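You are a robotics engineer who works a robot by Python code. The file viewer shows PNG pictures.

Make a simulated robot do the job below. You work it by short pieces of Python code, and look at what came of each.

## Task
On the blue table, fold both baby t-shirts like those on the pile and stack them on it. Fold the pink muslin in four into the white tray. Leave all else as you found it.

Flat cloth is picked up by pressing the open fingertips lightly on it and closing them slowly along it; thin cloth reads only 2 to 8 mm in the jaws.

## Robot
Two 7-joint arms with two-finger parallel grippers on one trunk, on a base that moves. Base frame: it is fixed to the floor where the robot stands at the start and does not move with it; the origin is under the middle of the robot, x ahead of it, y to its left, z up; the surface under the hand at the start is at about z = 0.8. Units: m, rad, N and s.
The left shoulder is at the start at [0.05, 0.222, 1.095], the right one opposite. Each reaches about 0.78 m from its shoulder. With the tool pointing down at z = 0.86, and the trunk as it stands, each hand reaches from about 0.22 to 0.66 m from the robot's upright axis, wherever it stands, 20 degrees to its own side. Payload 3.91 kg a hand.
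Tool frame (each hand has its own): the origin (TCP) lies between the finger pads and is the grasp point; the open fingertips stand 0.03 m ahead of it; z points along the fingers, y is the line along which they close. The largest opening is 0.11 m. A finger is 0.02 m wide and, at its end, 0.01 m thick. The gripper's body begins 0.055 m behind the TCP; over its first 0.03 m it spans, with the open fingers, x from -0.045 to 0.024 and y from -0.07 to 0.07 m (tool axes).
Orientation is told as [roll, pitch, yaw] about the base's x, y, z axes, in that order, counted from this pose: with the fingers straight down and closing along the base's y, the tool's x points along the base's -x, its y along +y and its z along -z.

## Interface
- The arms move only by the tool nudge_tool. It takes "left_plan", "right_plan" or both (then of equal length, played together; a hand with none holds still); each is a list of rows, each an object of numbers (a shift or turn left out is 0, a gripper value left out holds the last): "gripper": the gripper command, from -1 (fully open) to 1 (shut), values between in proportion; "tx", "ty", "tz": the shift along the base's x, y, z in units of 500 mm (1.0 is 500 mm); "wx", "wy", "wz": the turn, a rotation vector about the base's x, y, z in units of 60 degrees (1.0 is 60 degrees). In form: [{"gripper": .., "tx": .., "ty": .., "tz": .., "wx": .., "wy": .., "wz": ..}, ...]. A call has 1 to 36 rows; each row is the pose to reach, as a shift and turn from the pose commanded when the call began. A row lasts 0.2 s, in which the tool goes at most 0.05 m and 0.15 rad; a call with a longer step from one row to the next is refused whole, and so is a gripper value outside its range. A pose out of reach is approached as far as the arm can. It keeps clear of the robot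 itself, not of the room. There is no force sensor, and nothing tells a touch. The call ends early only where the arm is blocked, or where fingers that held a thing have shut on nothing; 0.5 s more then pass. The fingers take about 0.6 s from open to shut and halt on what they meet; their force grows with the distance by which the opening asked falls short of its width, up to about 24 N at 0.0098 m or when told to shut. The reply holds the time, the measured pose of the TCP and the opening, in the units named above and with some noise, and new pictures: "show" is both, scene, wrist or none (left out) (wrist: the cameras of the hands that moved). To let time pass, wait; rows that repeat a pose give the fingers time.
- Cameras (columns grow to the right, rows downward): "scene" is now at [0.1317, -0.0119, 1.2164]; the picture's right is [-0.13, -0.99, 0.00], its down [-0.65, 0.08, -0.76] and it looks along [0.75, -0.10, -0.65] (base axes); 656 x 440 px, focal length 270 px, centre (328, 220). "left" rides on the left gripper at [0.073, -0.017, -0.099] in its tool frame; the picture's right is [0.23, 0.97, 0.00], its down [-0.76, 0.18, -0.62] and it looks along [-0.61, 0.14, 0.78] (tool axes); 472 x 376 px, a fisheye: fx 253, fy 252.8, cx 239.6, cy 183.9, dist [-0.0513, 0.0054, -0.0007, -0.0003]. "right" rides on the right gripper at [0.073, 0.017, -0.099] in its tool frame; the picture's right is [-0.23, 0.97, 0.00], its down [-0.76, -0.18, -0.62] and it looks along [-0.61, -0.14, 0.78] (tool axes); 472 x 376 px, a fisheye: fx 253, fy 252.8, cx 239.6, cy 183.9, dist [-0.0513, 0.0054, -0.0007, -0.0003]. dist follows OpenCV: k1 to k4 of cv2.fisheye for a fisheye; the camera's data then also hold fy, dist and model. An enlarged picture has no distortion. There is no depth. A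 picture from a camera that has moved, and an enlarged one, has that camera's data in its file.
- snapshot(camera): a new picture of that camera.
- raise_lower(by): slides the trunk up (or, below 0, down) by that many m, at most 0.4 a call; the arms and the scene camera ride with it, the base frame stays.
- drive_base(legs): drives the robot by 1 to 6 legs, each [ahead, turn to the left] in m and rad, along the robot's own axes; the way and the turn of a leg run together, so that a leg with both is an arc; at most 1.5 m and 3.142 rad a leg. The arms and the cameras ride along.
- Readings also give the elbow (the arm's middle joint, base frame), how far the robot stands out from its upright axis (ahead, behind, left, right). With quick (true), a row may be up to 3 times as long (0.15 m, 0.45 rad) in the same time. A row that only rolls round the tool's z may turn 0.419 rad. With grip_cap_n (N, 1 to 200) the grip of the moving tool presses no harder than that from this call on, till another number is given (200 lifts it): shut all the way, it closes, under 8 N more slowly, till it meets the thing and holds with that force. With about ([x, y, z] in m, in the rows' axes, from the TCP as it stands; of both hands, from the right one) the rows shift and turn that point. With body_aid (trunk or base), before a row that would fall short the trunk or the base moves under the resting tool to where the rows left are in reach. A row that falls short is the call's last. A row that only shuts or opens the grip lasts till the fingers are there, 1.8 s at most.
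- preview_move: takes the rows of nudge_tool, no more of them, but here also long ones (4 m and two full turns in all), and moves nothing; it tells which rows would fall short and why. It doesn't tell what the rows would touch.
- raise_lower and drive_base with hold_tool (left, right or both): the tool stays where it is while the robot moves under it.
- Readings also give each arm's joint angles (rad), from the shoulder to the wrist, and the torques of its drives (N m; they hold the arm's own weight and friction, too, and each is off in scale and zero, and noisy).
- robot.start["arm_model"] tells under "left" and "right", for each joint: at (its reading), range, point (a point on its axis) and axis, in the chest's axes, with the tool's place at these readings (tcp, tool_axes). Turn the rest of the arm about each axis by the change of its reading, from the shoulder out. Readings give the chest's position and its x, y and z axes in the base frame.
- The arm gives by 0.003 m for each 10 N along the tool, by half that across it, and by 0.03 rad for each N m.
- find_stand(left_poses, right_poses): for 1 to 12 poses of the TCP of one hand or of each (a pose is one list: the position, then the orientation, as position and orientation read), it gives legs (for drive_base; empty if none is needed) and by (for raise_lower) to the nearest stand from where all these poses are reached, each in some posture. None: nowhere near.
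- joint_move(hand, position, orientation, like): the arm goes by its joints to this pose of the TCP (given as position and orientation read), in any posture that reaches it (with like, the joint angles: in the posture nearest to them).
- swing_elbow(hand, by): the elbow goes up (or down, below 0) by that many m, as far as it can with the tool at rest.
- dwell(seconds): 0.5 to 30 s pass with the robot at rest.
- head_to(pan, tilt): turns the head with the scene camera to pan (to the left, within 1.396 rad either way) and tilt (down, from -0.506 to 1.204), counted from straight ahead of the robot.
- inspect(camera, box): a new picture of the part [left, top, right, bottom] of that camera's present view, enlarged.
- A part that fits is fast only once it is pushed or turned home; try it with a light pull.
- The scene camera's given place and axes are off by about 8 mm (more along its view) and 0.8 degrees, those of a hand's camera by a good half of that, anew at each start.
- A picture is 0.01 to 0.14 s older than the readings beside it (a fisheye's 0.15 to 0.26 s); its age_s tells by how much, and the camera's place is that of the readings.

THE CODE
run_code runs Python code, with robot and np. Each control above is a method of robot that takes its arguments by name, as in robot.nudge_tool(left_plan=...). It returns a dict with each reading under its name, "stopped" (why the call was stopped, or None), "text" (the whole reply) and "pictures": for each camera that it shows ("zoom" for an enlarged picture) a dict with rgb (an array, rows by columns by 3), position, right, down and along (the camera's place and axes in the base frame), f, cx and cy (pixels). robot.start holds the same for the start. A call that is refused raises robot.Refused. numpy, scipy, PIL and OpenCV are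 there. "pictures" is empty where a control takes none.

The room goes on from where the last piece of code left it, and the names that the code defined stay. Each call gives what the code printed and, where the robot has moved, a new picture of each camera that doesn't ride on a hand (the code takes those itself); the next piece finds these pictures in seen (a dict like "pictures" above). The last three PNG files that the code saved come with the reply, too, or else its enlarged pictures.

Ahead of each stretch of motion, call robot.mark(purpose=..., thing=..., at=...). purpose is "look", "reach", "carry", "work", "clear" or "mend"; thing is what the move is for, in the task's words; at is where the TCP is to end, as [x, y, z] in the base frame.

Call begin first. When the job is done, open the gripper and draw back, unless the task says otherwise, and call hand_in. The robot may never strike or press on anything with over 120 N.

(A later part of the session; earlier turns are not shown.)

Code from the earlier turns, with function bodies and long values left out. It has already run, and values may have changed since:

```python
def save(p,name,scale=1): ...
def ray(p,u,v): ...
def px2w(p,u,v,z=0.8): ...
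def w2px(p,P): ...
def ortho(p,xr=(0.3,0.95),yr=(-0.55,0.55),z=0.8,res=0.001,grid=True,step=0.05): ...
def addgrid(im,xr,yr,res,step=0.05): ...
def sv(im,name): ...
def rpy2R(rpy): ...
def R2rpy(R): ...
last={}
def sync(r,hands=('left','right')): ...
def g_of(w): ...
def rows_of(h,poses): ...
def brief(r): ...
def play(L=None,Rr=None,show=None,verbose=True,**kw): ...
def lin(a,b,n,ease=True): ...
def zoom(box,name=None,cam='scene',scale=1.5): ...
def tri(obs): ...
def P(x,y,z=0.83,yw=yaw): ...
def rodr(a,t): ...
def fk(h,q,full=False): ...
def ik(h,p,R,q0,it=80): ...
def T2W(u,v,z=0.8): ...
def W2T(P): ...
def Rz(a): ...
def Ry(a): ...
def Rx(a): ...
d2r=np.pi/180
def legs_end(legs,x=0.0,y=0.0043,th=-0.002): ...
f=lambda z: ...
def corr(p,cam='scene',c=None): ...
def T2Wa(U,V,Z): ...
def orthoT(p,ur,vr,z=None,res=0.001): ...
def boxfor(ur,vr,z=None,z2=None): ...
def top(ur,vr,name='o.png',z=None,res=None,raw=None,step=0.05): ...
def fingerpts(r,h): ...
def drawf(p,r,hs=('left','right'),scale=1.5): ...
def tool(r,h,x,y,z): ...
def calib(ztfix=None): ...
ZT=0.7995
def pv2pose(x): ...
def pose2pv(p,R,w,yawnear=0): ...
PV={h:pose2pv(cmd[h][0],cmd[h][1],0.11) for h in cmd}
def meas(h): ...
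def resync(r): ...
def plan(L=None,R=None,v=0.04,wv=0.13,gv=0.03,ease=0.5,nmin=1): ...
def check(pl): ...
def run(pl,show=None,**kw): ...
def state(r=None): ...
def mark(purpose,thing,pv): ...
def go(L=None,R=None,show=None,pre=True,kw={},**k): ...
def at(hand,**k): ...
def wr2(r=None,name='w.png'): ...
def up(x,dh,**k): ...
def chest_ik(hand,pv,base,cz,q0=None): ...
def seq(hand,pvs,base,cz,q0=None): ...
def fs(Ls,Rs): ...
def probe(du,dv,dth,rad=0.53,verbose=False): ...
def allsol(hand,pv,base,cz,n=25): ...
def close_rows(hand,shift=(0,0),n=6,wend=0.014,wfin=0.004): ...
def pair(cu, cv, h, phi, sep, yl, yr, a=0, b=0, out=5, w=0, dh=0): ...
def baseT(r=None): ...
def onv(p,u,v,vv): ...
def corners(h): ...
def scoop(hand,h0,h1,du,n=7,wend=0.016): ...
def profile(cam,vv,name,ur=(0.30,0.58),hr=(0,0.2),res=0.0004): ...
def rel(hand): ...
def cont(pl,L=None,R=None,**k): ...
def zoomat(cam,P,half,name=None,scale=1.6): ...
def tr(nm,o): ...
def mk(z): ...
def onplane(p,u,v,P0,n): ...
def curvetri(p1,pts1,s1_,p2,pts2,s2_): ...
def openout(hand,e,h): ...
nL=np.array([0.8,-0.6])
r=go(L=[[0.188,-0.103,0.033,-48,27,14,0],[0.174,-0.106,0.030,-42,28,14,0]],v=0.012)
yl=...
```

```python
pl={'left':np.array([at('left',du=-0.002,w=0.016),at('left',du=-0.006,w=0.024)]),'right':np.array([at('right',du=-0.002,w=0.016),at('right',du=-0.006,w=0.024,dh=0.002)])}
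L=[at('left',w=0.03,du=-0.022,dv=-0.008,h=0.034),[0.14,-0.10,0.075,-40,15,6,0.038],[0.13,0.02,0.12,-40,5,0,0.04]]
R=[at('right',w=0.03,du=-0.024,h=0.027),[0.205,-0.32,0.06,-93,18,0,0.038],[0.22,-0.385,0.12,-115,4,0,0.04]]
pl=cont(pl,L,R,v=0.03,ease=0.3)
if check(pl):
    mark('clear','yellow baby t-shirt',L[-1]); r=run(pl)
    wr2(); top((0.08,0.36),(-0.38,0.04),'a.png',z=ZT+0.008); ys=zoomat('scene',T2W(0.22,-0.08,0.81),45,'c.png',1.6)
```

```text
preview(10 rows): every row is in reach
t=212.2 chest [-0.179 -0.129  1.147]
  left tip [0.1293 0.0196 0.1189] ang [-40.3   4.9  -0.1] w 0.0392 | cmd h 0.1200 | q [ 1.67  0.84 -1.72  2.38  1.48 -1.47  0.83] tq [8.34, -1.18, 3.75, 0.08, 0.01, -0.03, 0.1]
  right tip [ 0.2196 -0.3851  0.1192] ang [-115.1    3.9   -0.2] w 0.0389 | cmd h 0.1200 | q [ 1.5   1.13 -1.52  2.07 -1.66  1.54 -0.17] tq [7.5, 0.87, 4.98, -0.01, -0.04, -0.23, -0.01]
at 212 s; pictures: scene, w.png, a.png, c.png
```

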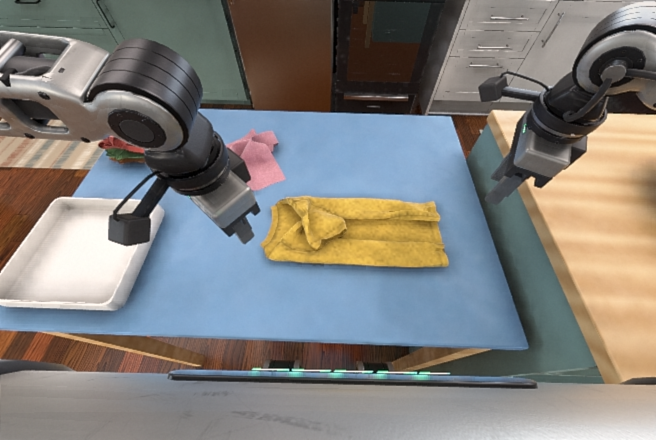

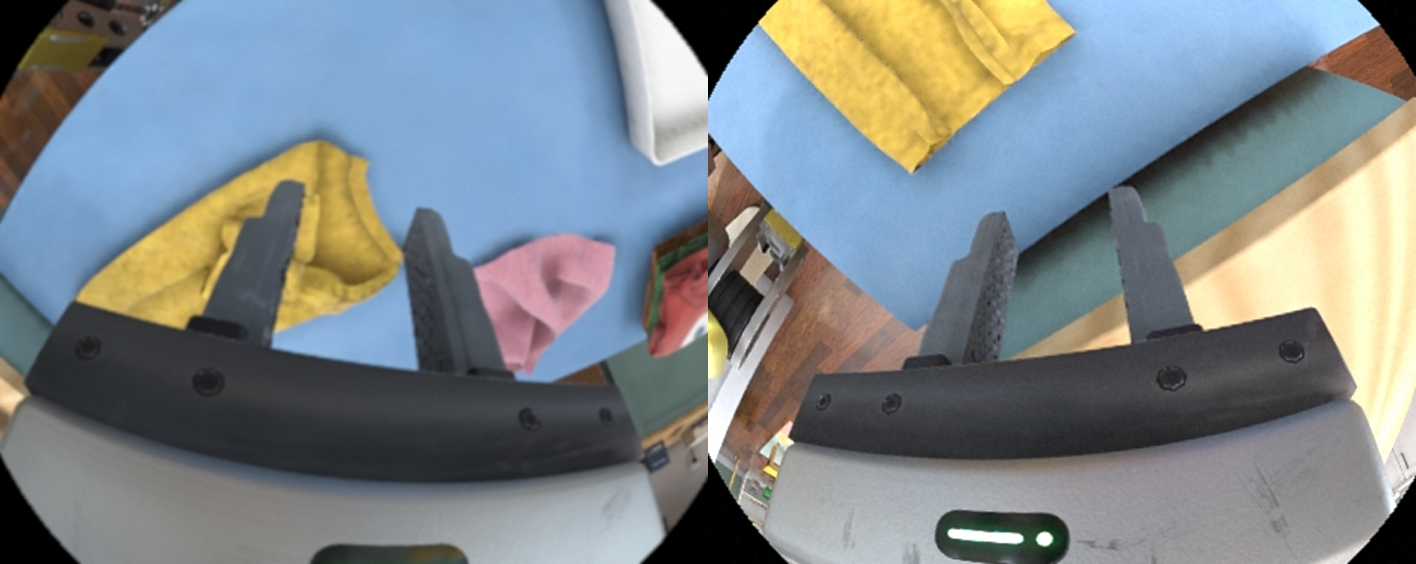

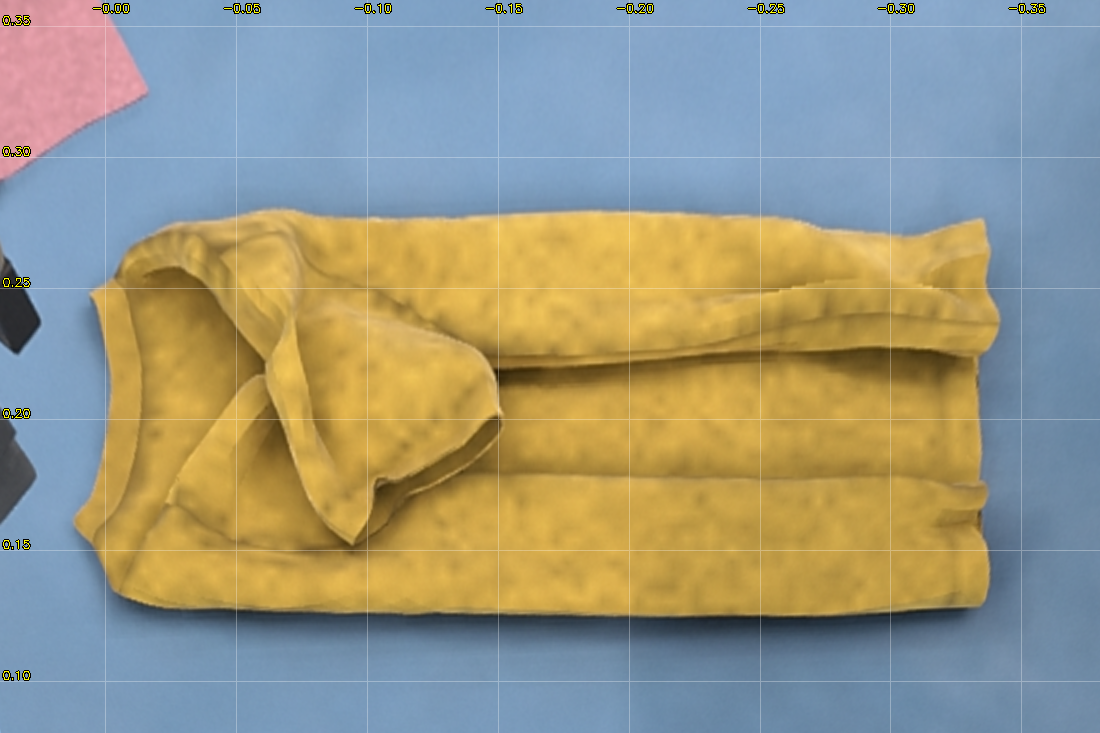

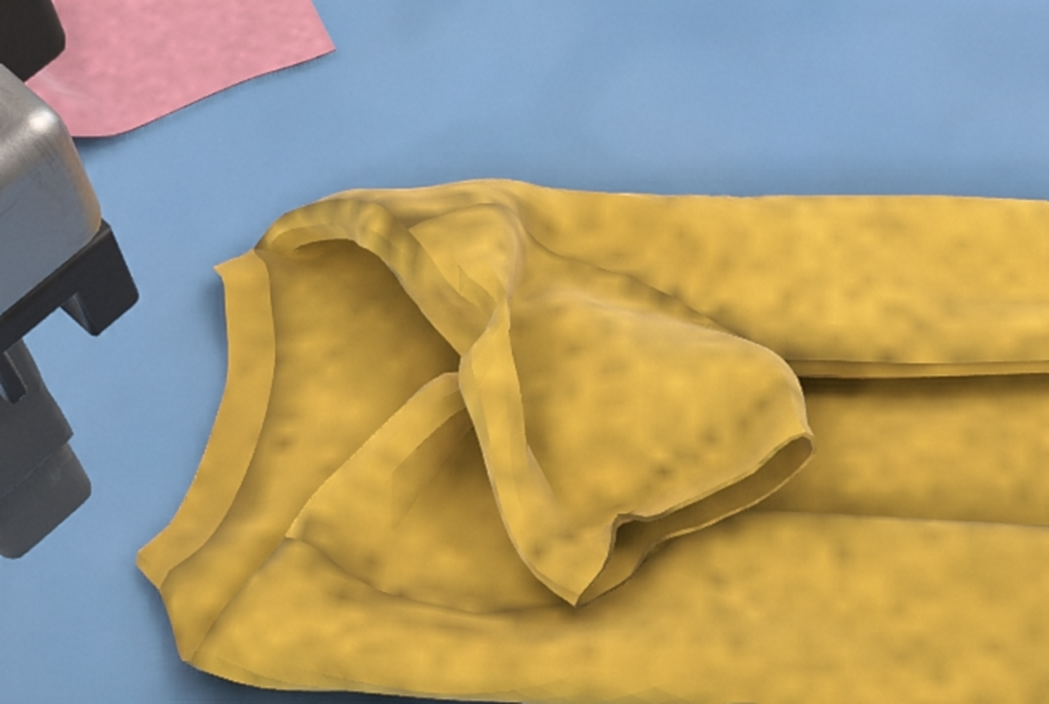

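```python
gl=np.array([0.140,-0.328,0.0005,0,9,0,0.038]); gr=np.array([0.263,-0.329,0.0005,0,-9,0,0.038])
L=[[0.115,-0.13,0.11,-20,8,0,0.038],[0.115,-0.28,0.075,-4,10,0,0.038],up(gl,0.04,du=-0.008,a=10)]
R=[[0.27,-0.375,0.12,-65,-3,0,0.038],[0.285,-0.345,0.08,-12,-9,0,0.038],up(gr,0.04,du=0.008,a=-10)]
mark('reach','yellow baby t-shirt',gr)
r=go(L,R,v=0.038)
if r: wr2(); zoom([380,60,600,260],'a.png')
```

```text
preview(17 rows): every row is in reach
t=216.3 chest [-0.179 -0.129  1.148]
  left tip [ 0.1327 -0.3262  0.0395] ang [0.1 9.8 0. ] w 0.0392 | cmd h 0.0405 | q [ 1.22 -0.41 -1.6   1.32  1.06 -1.62  1.71] tq [8.99, -3.68, 4.53, 2.46, -0.13, 0.17, 0.12]
  right tip [ 0.271  -0.3281  0.0386] ang [-0.  -9.6 -0.1] w 0.0389 | cmd h 0.0405 | q [ 1.37  0.73 -1.58  1.56 -1.6   1.53 -2.29] tq [9.54, 1.31, 5.01, 0.65, 0.16, 0.06, 0.05]
at 216 s; pictures: scene, w.png, a.png
```

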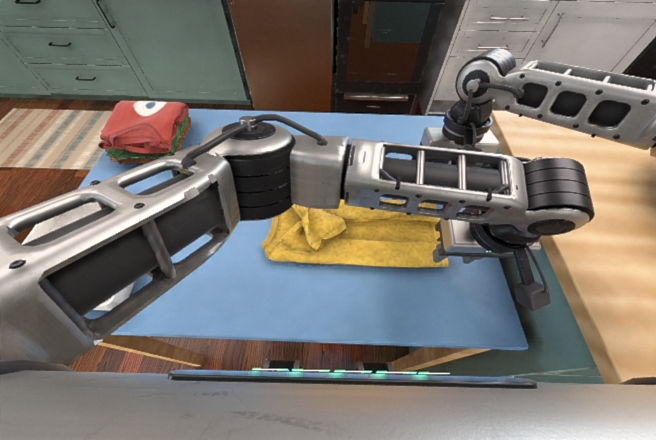

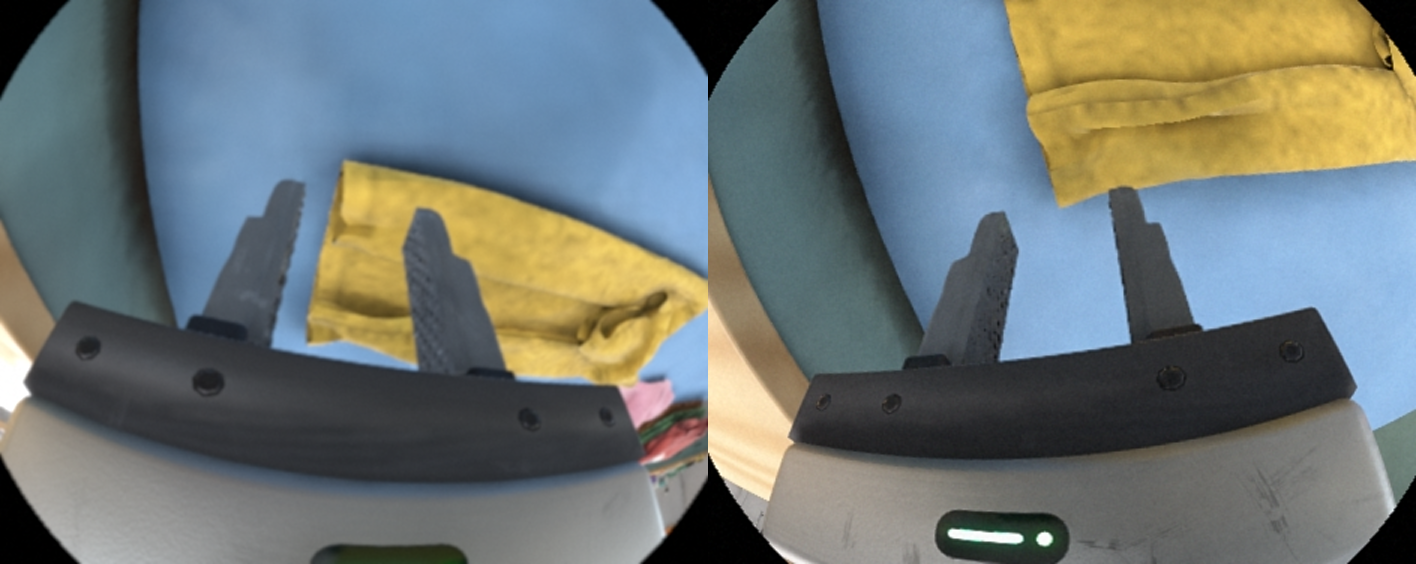

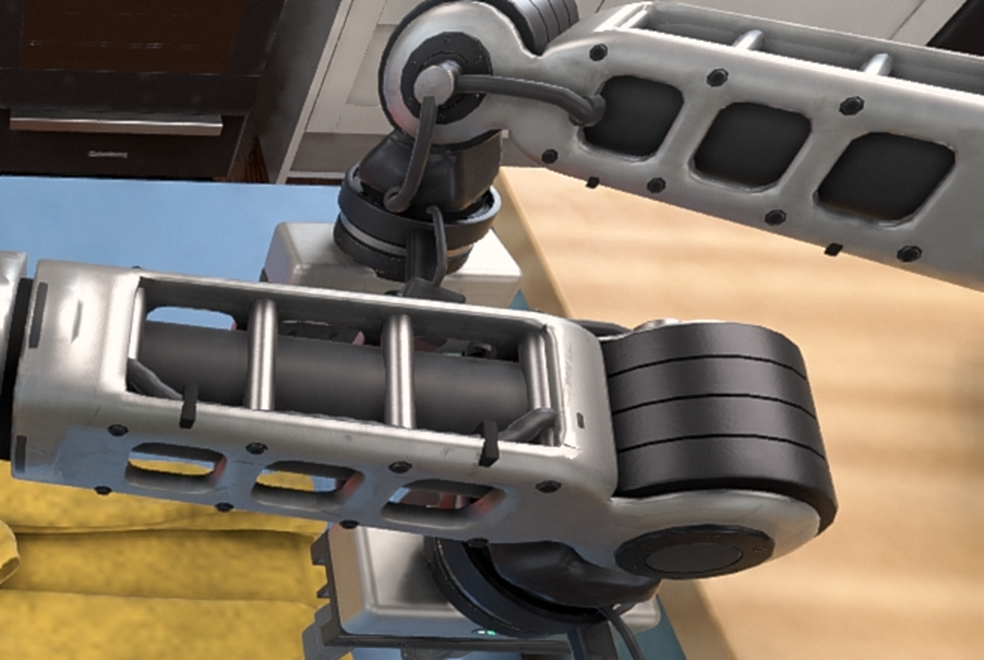

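```python
state()
print(PV)
wr2()
top((0.0,0.58),(-0.45,0.45),'t.png')
```

```text
t=216.3 chest [-0.179 -0.129  1.148]
  left tip [ 0.1327 -0.3262  0.0395] ang [0.1 9.8 0. ] w 0.0392 | cmd h 0.0405 | q [ 1.22 -0.41 -1.6   1.32  1.06 -1.62  1.71] tq [8.99, -3.68, 4.53, 2.46, -0.13, 0.17, 0.12]
  right tip [ 0.271  -0.3281  0.0386] ang [-0.  -9.6 -0.1] w 0.0389 | cmd h 0.0405 | q [ 1.37  0.73 -1.58  1.56 -1.6   1.53 -2.29] tq [9.54, 1.31, 5.01, 0.65, 0.16, 0.06, 0.05]
{'left': array([ 0.132 , -0.328 ,  0.0405,  0.    , 10.    , -0.    ,  0.038 ]), 'right': array([  0.271 ,  -0.329 ,   0.0405,   0.    , -10.    ,   0.    ,   0.038 ])}
at 216 s; pictures: w.png, t.png
```

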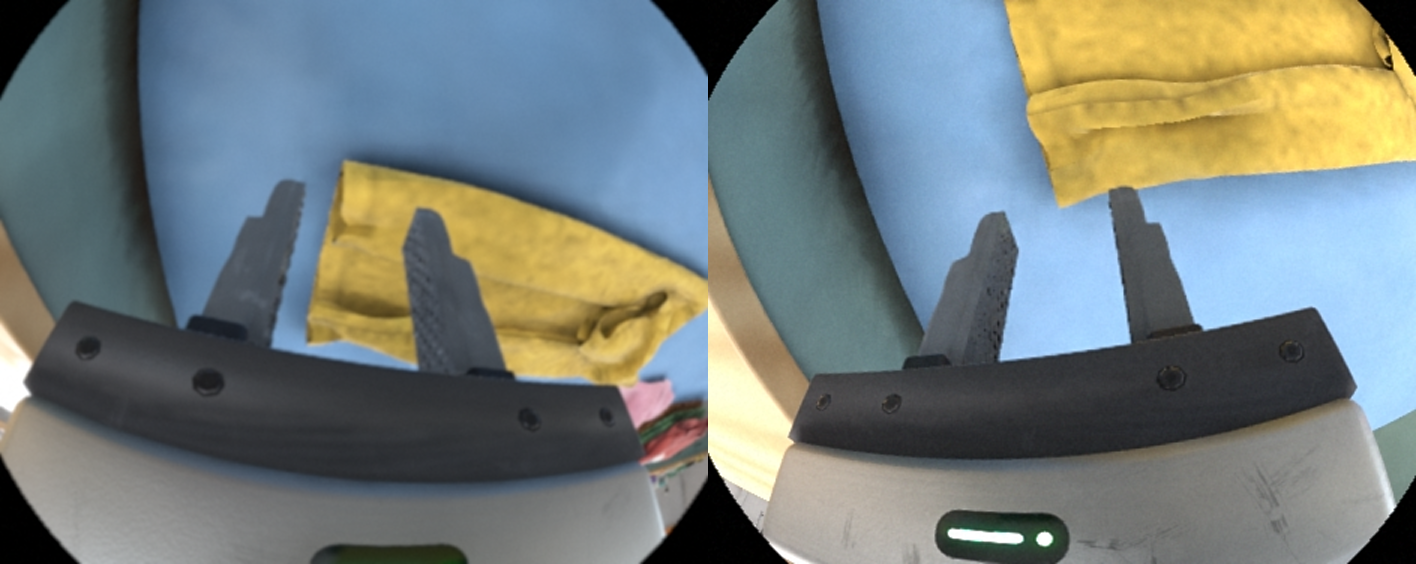

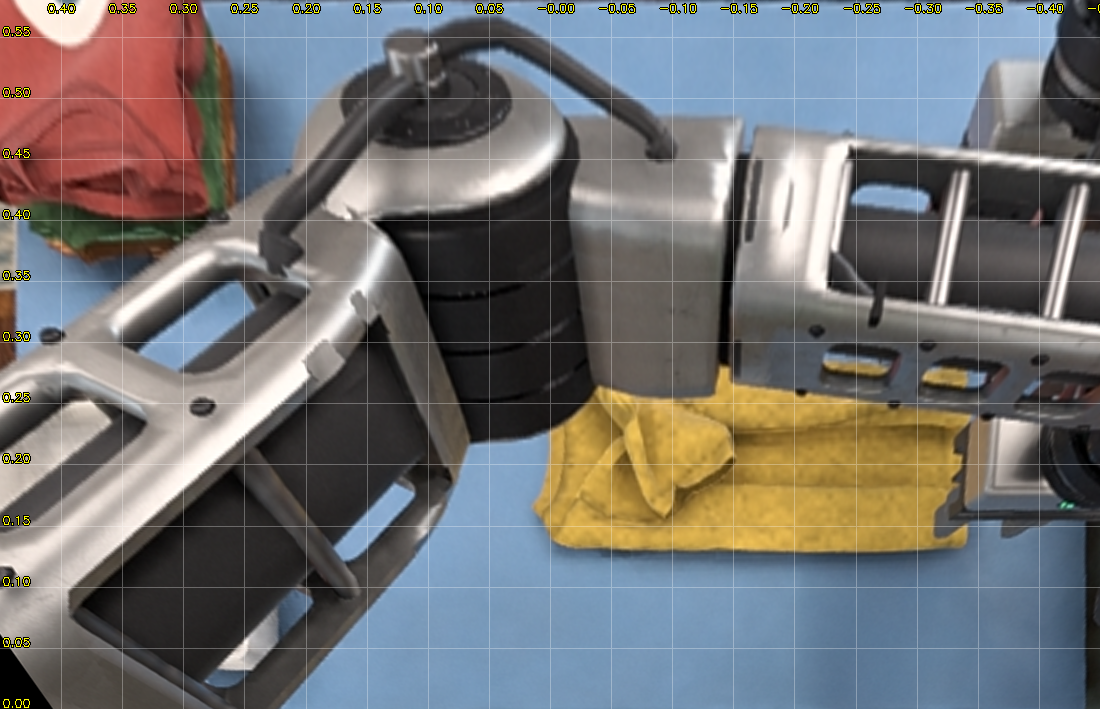

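```python
mark('reach','yellow baby t-shirt (hem corners)',gr)
pl=plan([up(gl,0.014),up(gl,0.006),gl],[up(gr,0.014),up(gr,0.006),gr],v=0.018)
keep=dict(PV); PV['left']=np.array(gl,float); PV['right']=np.array(gr,float)
cl={'left':close_rows('left',(0,0.016)),'right':close_rows('right',(0,0.016))}; PV.update(keep)
pl={h:np.vstack([pl[h],cl[h]]) for h in pl}
if check(pl): run(pl)
wr2()
```

```text
preview(11 rows): left hand would fall short: row 2, 3, 4 (row 2: the arm would meet the robot's body; short by 0.01 m and 0.0 rad; another posture of the arm reaches the last pose; with body_aid the robot looks for a place from which the rows are in reach)
at 216 s; pictures: scene, w.png
```

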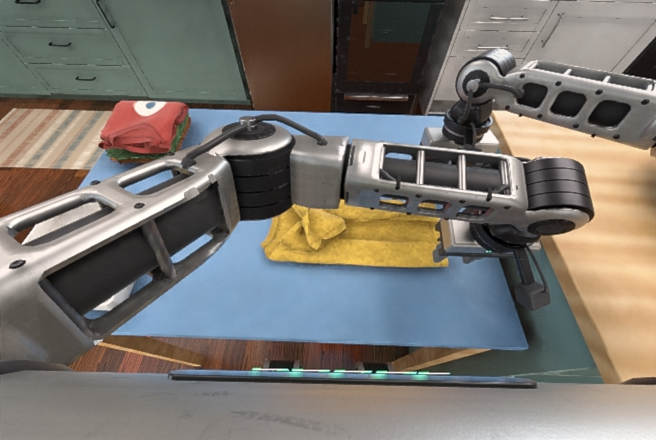

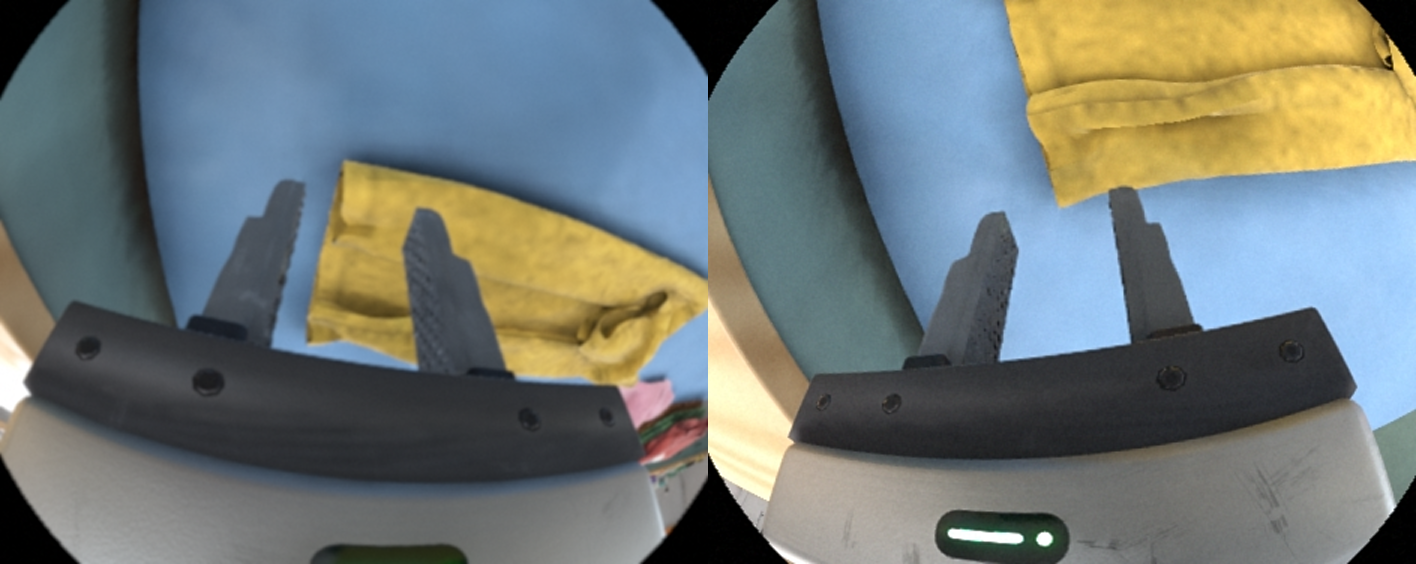

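```python
def mkpl(gl,gr):
    pl=plan([up(gl,0.014),up(gl,0.006),gl],[up(gr,0.014),up(gr,0.006),gr],v=0.018)
    keep=dict(PV); PV['left']=np.array(gl,float); PV['right']=np.array(gr,float)
    cl={'left':close_rows('left',(0,0.016)),'right':close_rows('right',(0,0.016))}; PV.update(keep)
    return {h:np.vstack([pl[h],cl[h]]) for h in pl}
for ch in [dict(),dict(b=-3),dict(b=-6),dict(yaw=-8),dict(yaw=8),dict(a=6),dict(a=12),dict(du=0.004,dv=0.003)]:
    print(ch); check(mkpl(up(gl,0,**ch),gr))
print('left only'); check({'left':mkpl(gl,gr)['left']})
```

```text
{}
preview(11 rows): left hand would fall short: row 2, 3, 4 (row 2: the arm would meet the robot's body; short by 0.01 m and 0.0 rad; another posture of the arm reaches the last pose; with body_aid the robot looks for a place from which the rows are in reach)
{'b': -3}
preview(11 rows): every row is in reach
{'b': -6}
preview(11 rows): every row is in reach
{'yaw': -8}
preview(11 rows): left hand would fall short: row 1, 3, 4 (row 1: the arm would meet the robot's body; short by 0.006 m and 0.052 rad; another posture of the arm reaches the last pose; with body_aid the robot looks for a place from which the rows are in reach)
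{'yaw': 8}
preview(11 rows): left hand would fall short: row 2, 3, 4 (row 2: the arm would meet the robot's body; short by 0.011 m and 0.052 rad; another posture of the arm reaches the last pose; with body_aid the robot looks for a place from which the rows are in reach)
{'a': 6}
preview(11 rows): left hand would fall short: row 3, 4 (row 3: the arm would meet the robot's body; short by 0.014 m and 0.0 rad; another posture of the arm reaches the last pose; with body_aid the robot looks for a place from which the rows are in reach)
{'a': 12}
preview(11 rows): left hand would fall short: row 2, 3, 4 (row 2: the arm would meet the robot's body; short by 0.008 m and 0.017 rad; another posture of the arm reaches the last pose; with body_aid the robot looks for a place from which the rows are in reach)
{'du': 0.004, 'dv': 0.003}
preview(11 rows): every row is in reach
left only
preview(11 rows): left hand would fall short: row 2, 3, 4 (row 2: the arm would meet the robot's body; short by 0.01 m and 0.0 rad; another posture of the arm reaches the last pose; with body_aid the robot looks for a place from which the rows are in reach)
at 216 s; pictures: scene
```

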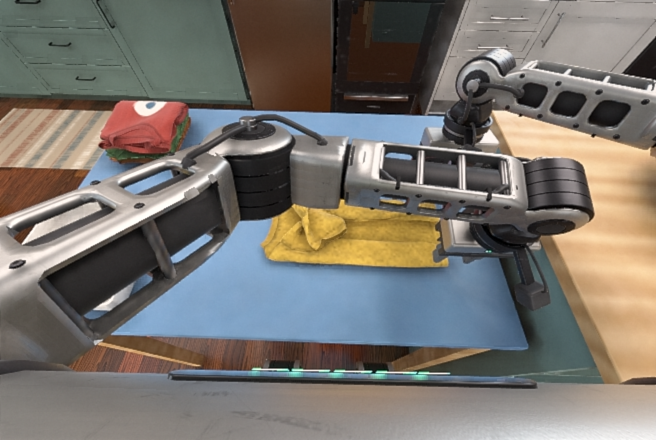

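```python
gl2=up(gl,0,b=-2.5,du=0.001,dv=0.001)
pl=mkpl(gl2,gr)
mark('reach','yellow baby t-shirt (hem corners)',gl2)
if check(pl): run(pl)
wr2()
```

```text
preview(11 rows): every row is in reach
t=219.0 chest [-0.18  -0.129  1.148]
  left tip [ 0.14   -0.3146  0.0053] ang [-0.2  9.  -2.9] w 0.0056 | cmd h 0.0005 | q [ 1.15 -0.32 -1.64  1.36  1.01 -1.52  1.69] tq [5.07, -0.88, 0.92, 0.88, 0.61, -0.56, 0.02]
  right tip [ 0.2638 -0.3133  0.0039] ang [-0.2 -8.5 -0.1] w 0.0059 | cmd h 0.0005 | q [ 1.32  0.7  -1.63  1.56 -1.65  1.44 -2.25] tq [6.74, 0.12, 2.67, 1.31, 0.18, -0.65, 0.05]
at 219 s; pictures: scene, w.png
```

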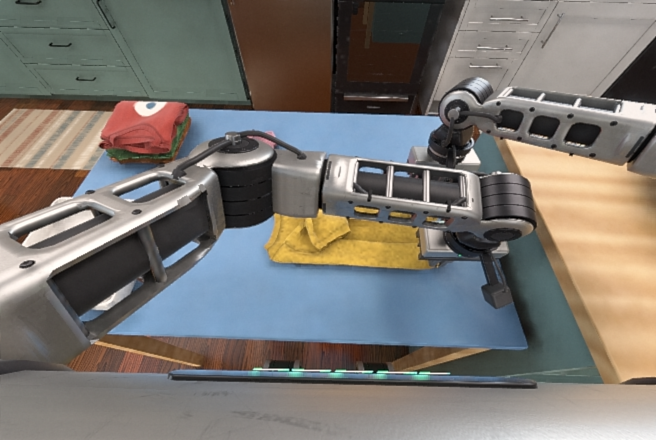

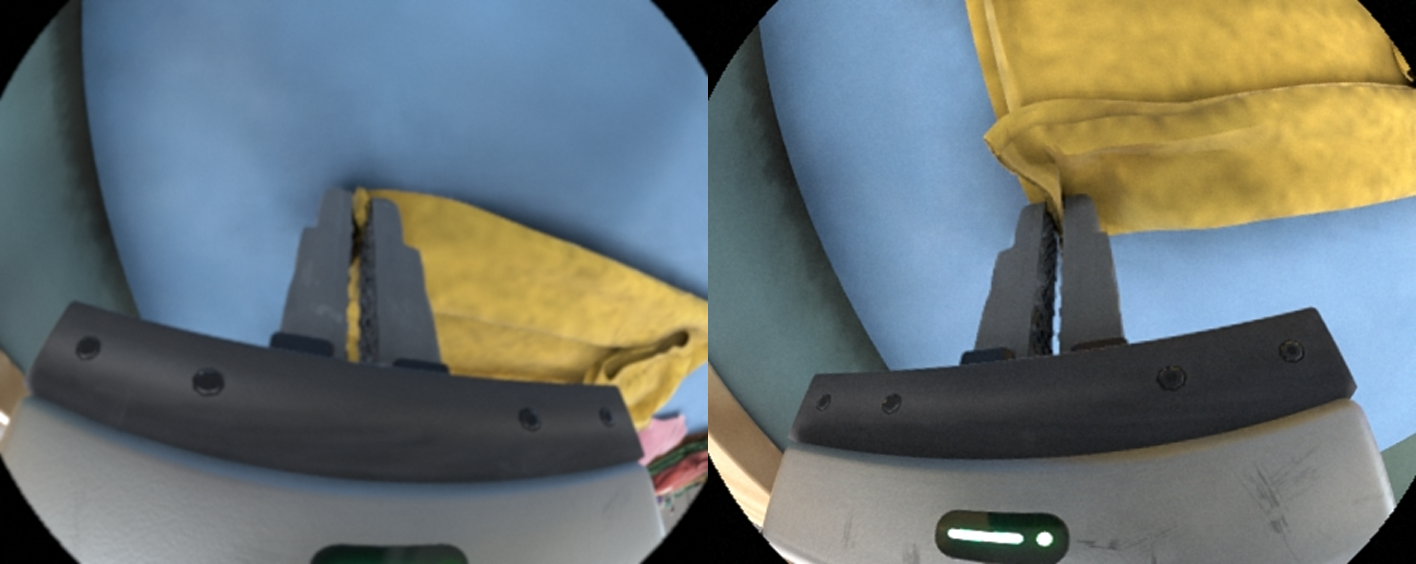

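```python
F=-0.166
def arcp(th,R=0.146,H=0.125): return F-R*np.cos(th*d2r), H*np.sin(th*d2r)
def both(v,h,bl,br,w=0,al=9,ar=-9): return [0.141,v,h,0,al,bl,w],[0.264,v,h,0,ar,br,w]
way=[both(*arcp(th),bl,br) for th,bl,br in [(15,-3,0),(35,-3,0),(60,-4,-2),(85,-6,-4)]]
pl=plan([w[0] for w in way],[w[1] for w in way],v=0.028)
way2=[both(v,h,bl,br) for v,h,bl,br in [(*arcp(115),-10,-7),(*arcp(140),-14,-9),(-0.034,0.055,-17,-10),(-0.027,0.032,-18,-10)]]
check(cont(pl,[w[0] for w in way2],[w[1] for w in way2],v=0.022))
mark('work','yellow baby t-shirt (fold hem up to collar)',way2[-1][0])
if check(pl): run(pl)
wr2()
```

```text
preview(20 rows): every row is in reach
preview(9 rows): every row is in reach
t=221.3 chest [-0.179 -0.129  1.147]
  left tip [ 0.1407 -0.1791  0.1238] ang [ 0.   9.  -6.2] w 0.0056 | cmd h 0.1245 | q [ 1.31  0.14 -1.39  2.02  1.21 -1.74  1.78] tq [9.29, -2.22, 4.4, 1.13, 0.0, 0.07, 0.05]
  right tip [ 0.2644 -0.1782  0.1236] ang [-0.3 -8.9 -3.8] w 0.0033 | cmd h 0.1245 | q [ 1.53  0.31 -1.54  1.46 -1.5   1.71 -1.97] tq [10.32, 1.6, 5.16, 0.5, 0.04, -0.05, 0.02]
at 221 s; pictures: scene, w.png
```

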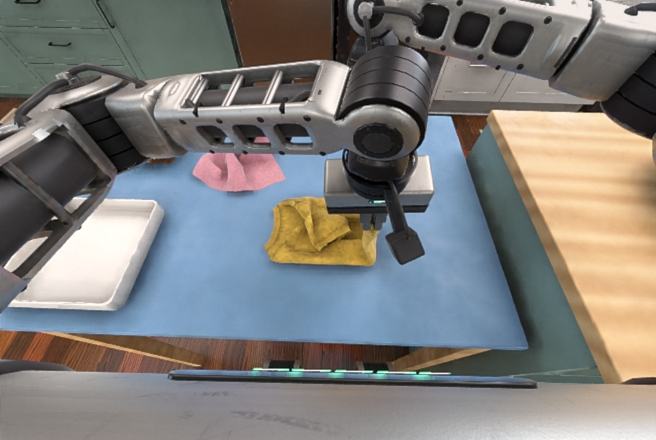

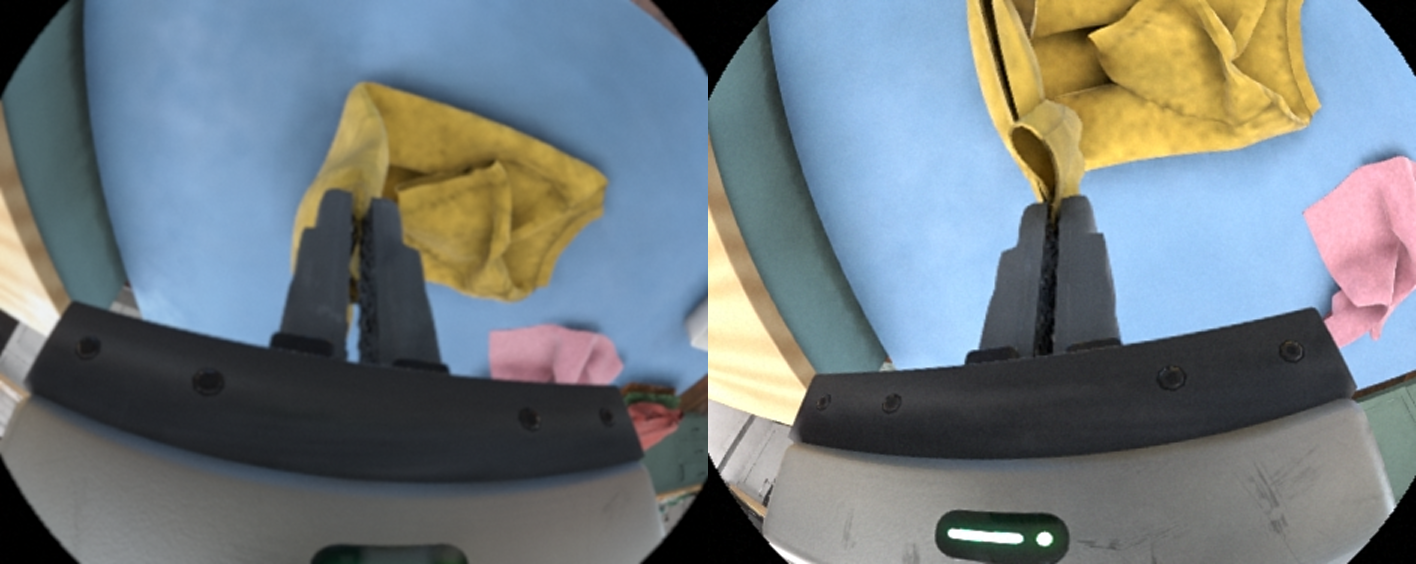

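```python
way2=[both(v,h,bl,br) for v,h,bl,br in [(*arcp(115),-10,-7),(*arcp(140),-14,-9),(-0.034,0.057,-17,-10),(-0.027,0.038,-18,-10)]]
pl=plan([w[0] for w in way2],[w[1] for w in way2],v=0.024)
if check(pl): run(pl)
wr2()
top((0.05,0.4),(-0.25,0.12),'t.png',z=0.02)
```

```text
preview(10 rows): every row is in reach
t=223.8 chest [-0.179 -0.129  1.147]
  left tip [ 0.1405 -0.0264  0.0366] ang [ -0.1   9.  -17.9] w 0.0056 | cmd h 0.0380 | q [ 0.97  0.91 -1.37  2.34  1.02 -1.28  1.37] tq [7.04, 1.44, 3.91, 3.36, 0.09, 0.31, 0.15]
  right tip [ 0.2639 -0.0268  0.0368] ang [-0.1 -8.9 -9.8] w 0.0033 | cmd h 0.0380 | q [ 1.39 -0.34 -1.67  0.69 -1.6   1.64 -2.08] tq [10.4, -0.44, 3.08, 0.61, 0.02, 0.08, 0.06]
at 224 s; pictures: scene, w.png, t.png
```

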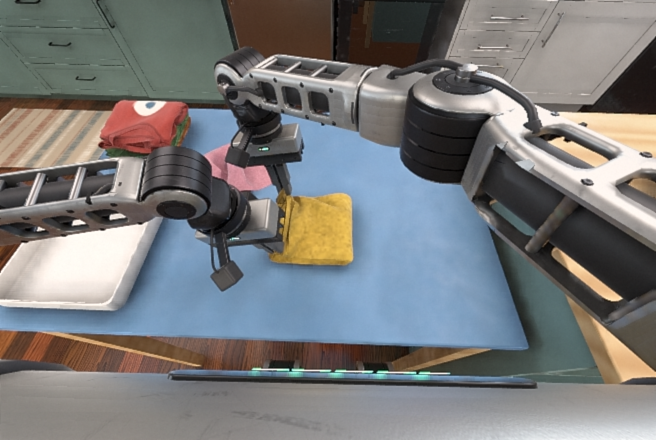

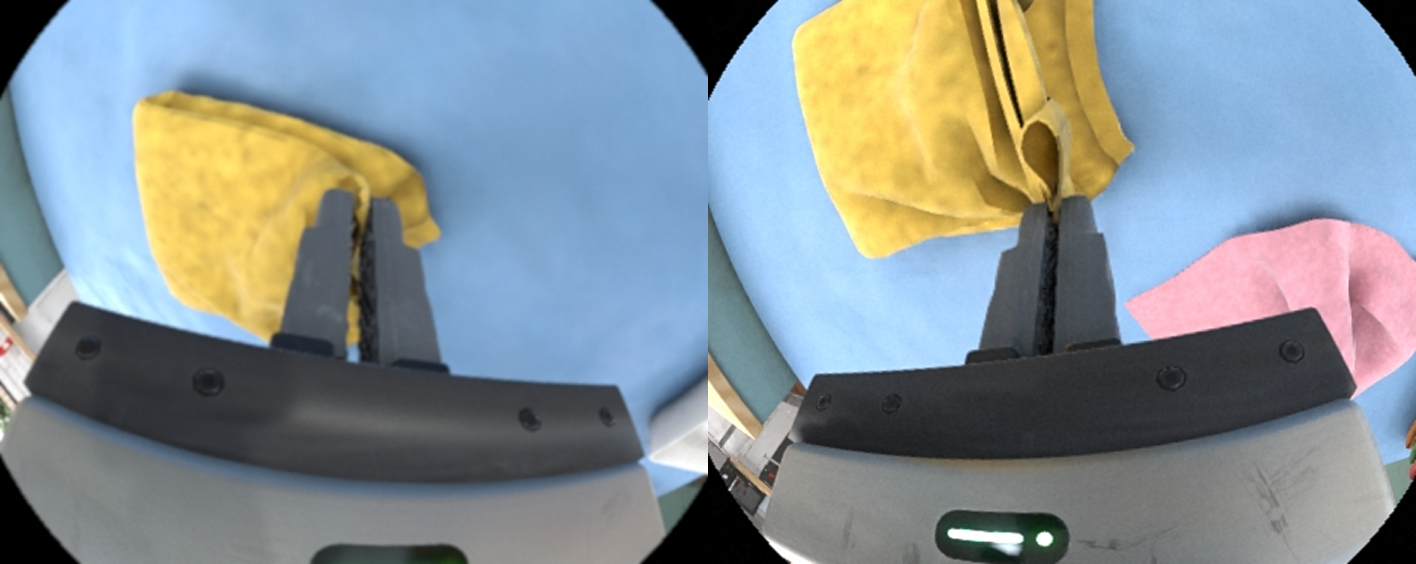

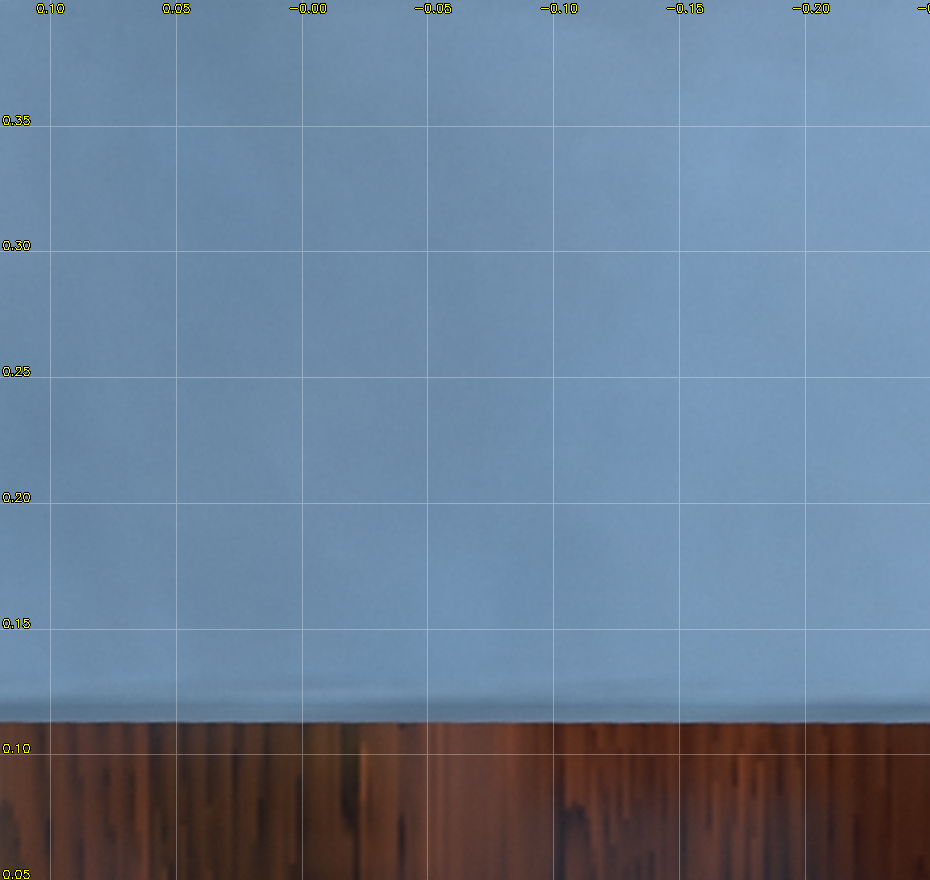

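```python
top((0.05,0.4),(-0.25,0.12),'t.png',z=ZT+0.02)
```

```text
at 224 s; pictures: t.png
```

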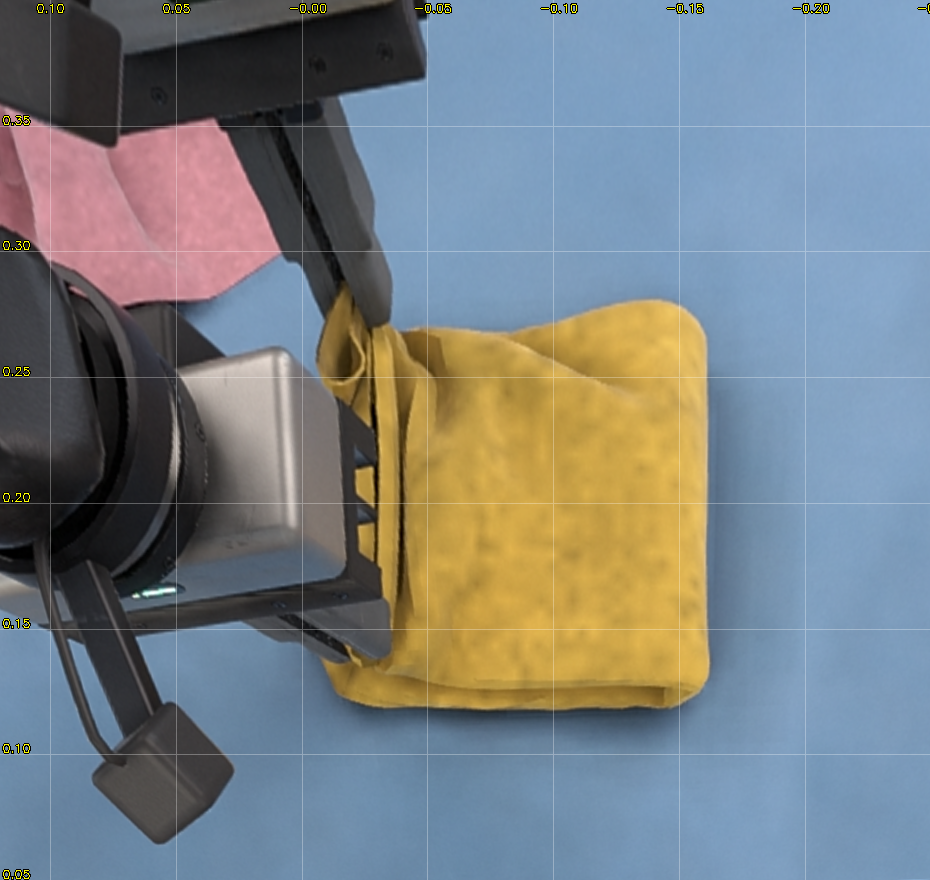

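```python
way=[both(-0.025,0.028,-18,-10,0)]
pl=plan([w[0] for w in way],[w[1] for w in way],v=0.02)
rel=[both(-0.024,0.028,-18,-10,0.016),both(-0.019,0.029,-17,-9,0.024),both(-0.008,0.032,-14,-7,0.028),both(0.002,0.038,-10,-4,0.032),both(0.004,0.052,-6,-1,0.045),both(-0.002,0.066,-2,1,0.06)]
pl={'left':np.vstack([pl['left']]+[w[0] for w in rel]),'right':np.vstack([pl['right']]+[w[1] for w in rel])}
mark('clear','yellow baby t-shirt (let go of the hem)',rel[-1][0])
if check(pl): run(pl)
wr2()
top((0.05,0.4),(-0.25,0.12),'t.png',z=ZT+0.02)
```

```text
preview(8 rows): every row is in reach
t=225.9 chest [-0.179 -0.128  1.148]
  left tip [ 0.1407 -0.0021  0.0655] ang [ 0.1  9.  -2.2] w 0.0599 | cmd h 0.0660 | q [ 1.13  0.77 -1.39  2.35  1.1  -1.64  1.5 ] tq [8.09, 1.21, 3.93, 2.2, -0.02, 0.17, 0.04]
  right tip [ 0.2638 -0.0017  0.0648] ang [-0.1 -9.   1. ] w 0.0596 | cmd h 0.0660 | q [ 1.42 -0.25 -1.58  0.84 -1.55  1.55 -2.04] tq [10.4, -0.94, 3.69, 0.45, 0.2, 0.08, -0.04]
at 226 s; pictures: scene, w.png, t.png
```

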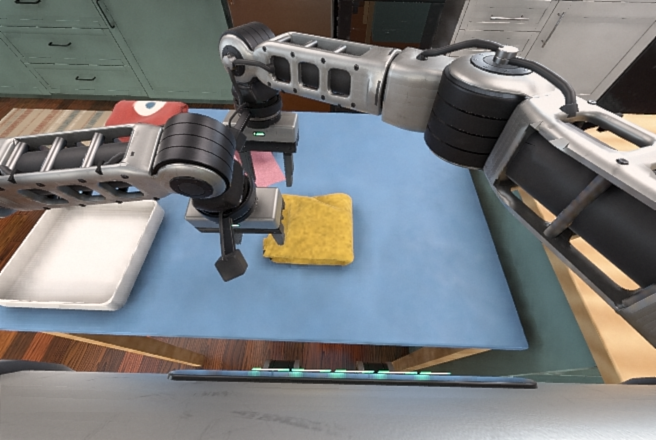

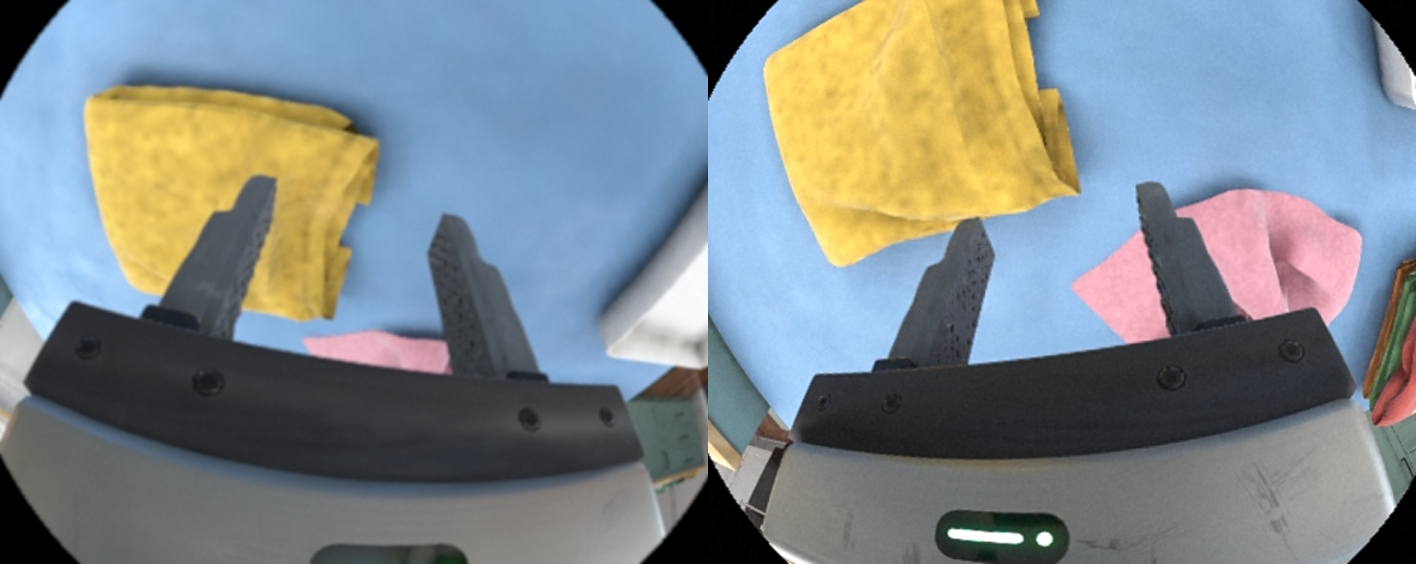

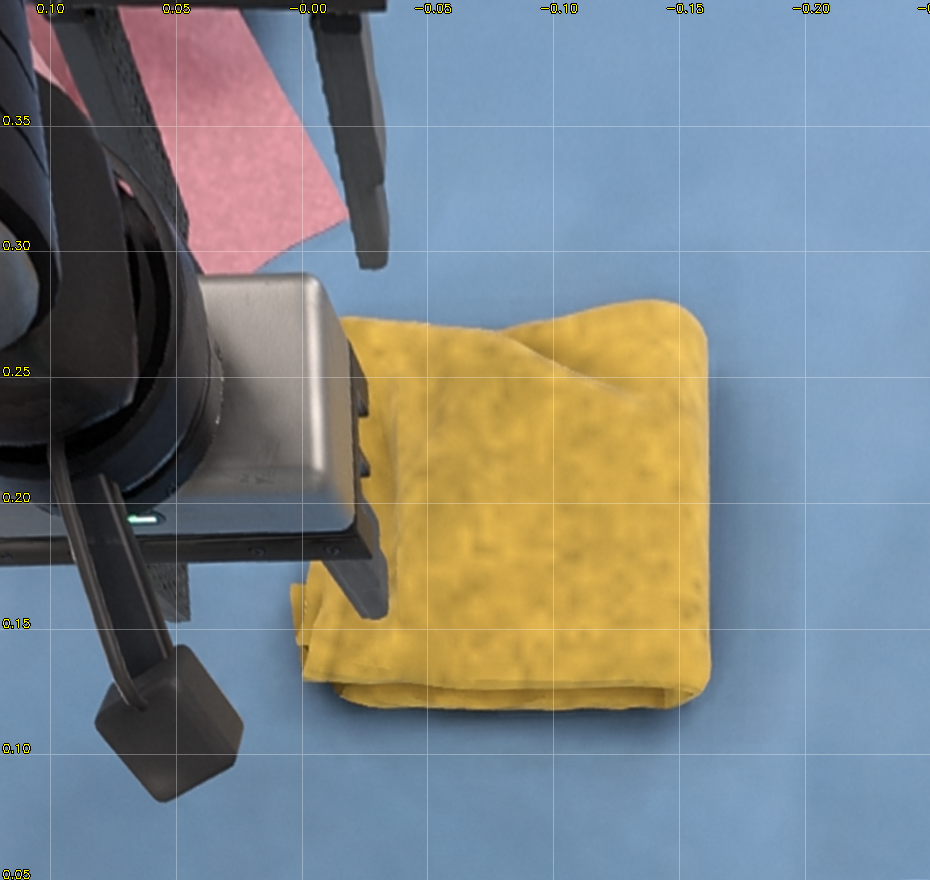

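```python
pL=zoomat('left',T2W(0.19,-0.02,ZT+0.01),85,'zl.png',1.6)
pR=zoomat('right',T2W(0.21,-0.02,ZT+0.01),95,'zr.png',1.6)
ur,vr=(0.10,0.31),(-0.09,0.05)
ims=[addgrid(orthoT(p,ur,vr,ZT+z,0.0004),ur,vr,0.0004,0.02) for p in (pL,pR) for z in (0.004,0.02)]
sv(np.hstack(ims),'o.png')
```

```text
at 226 s; pictures: zl.png, zr.png, o.png
```

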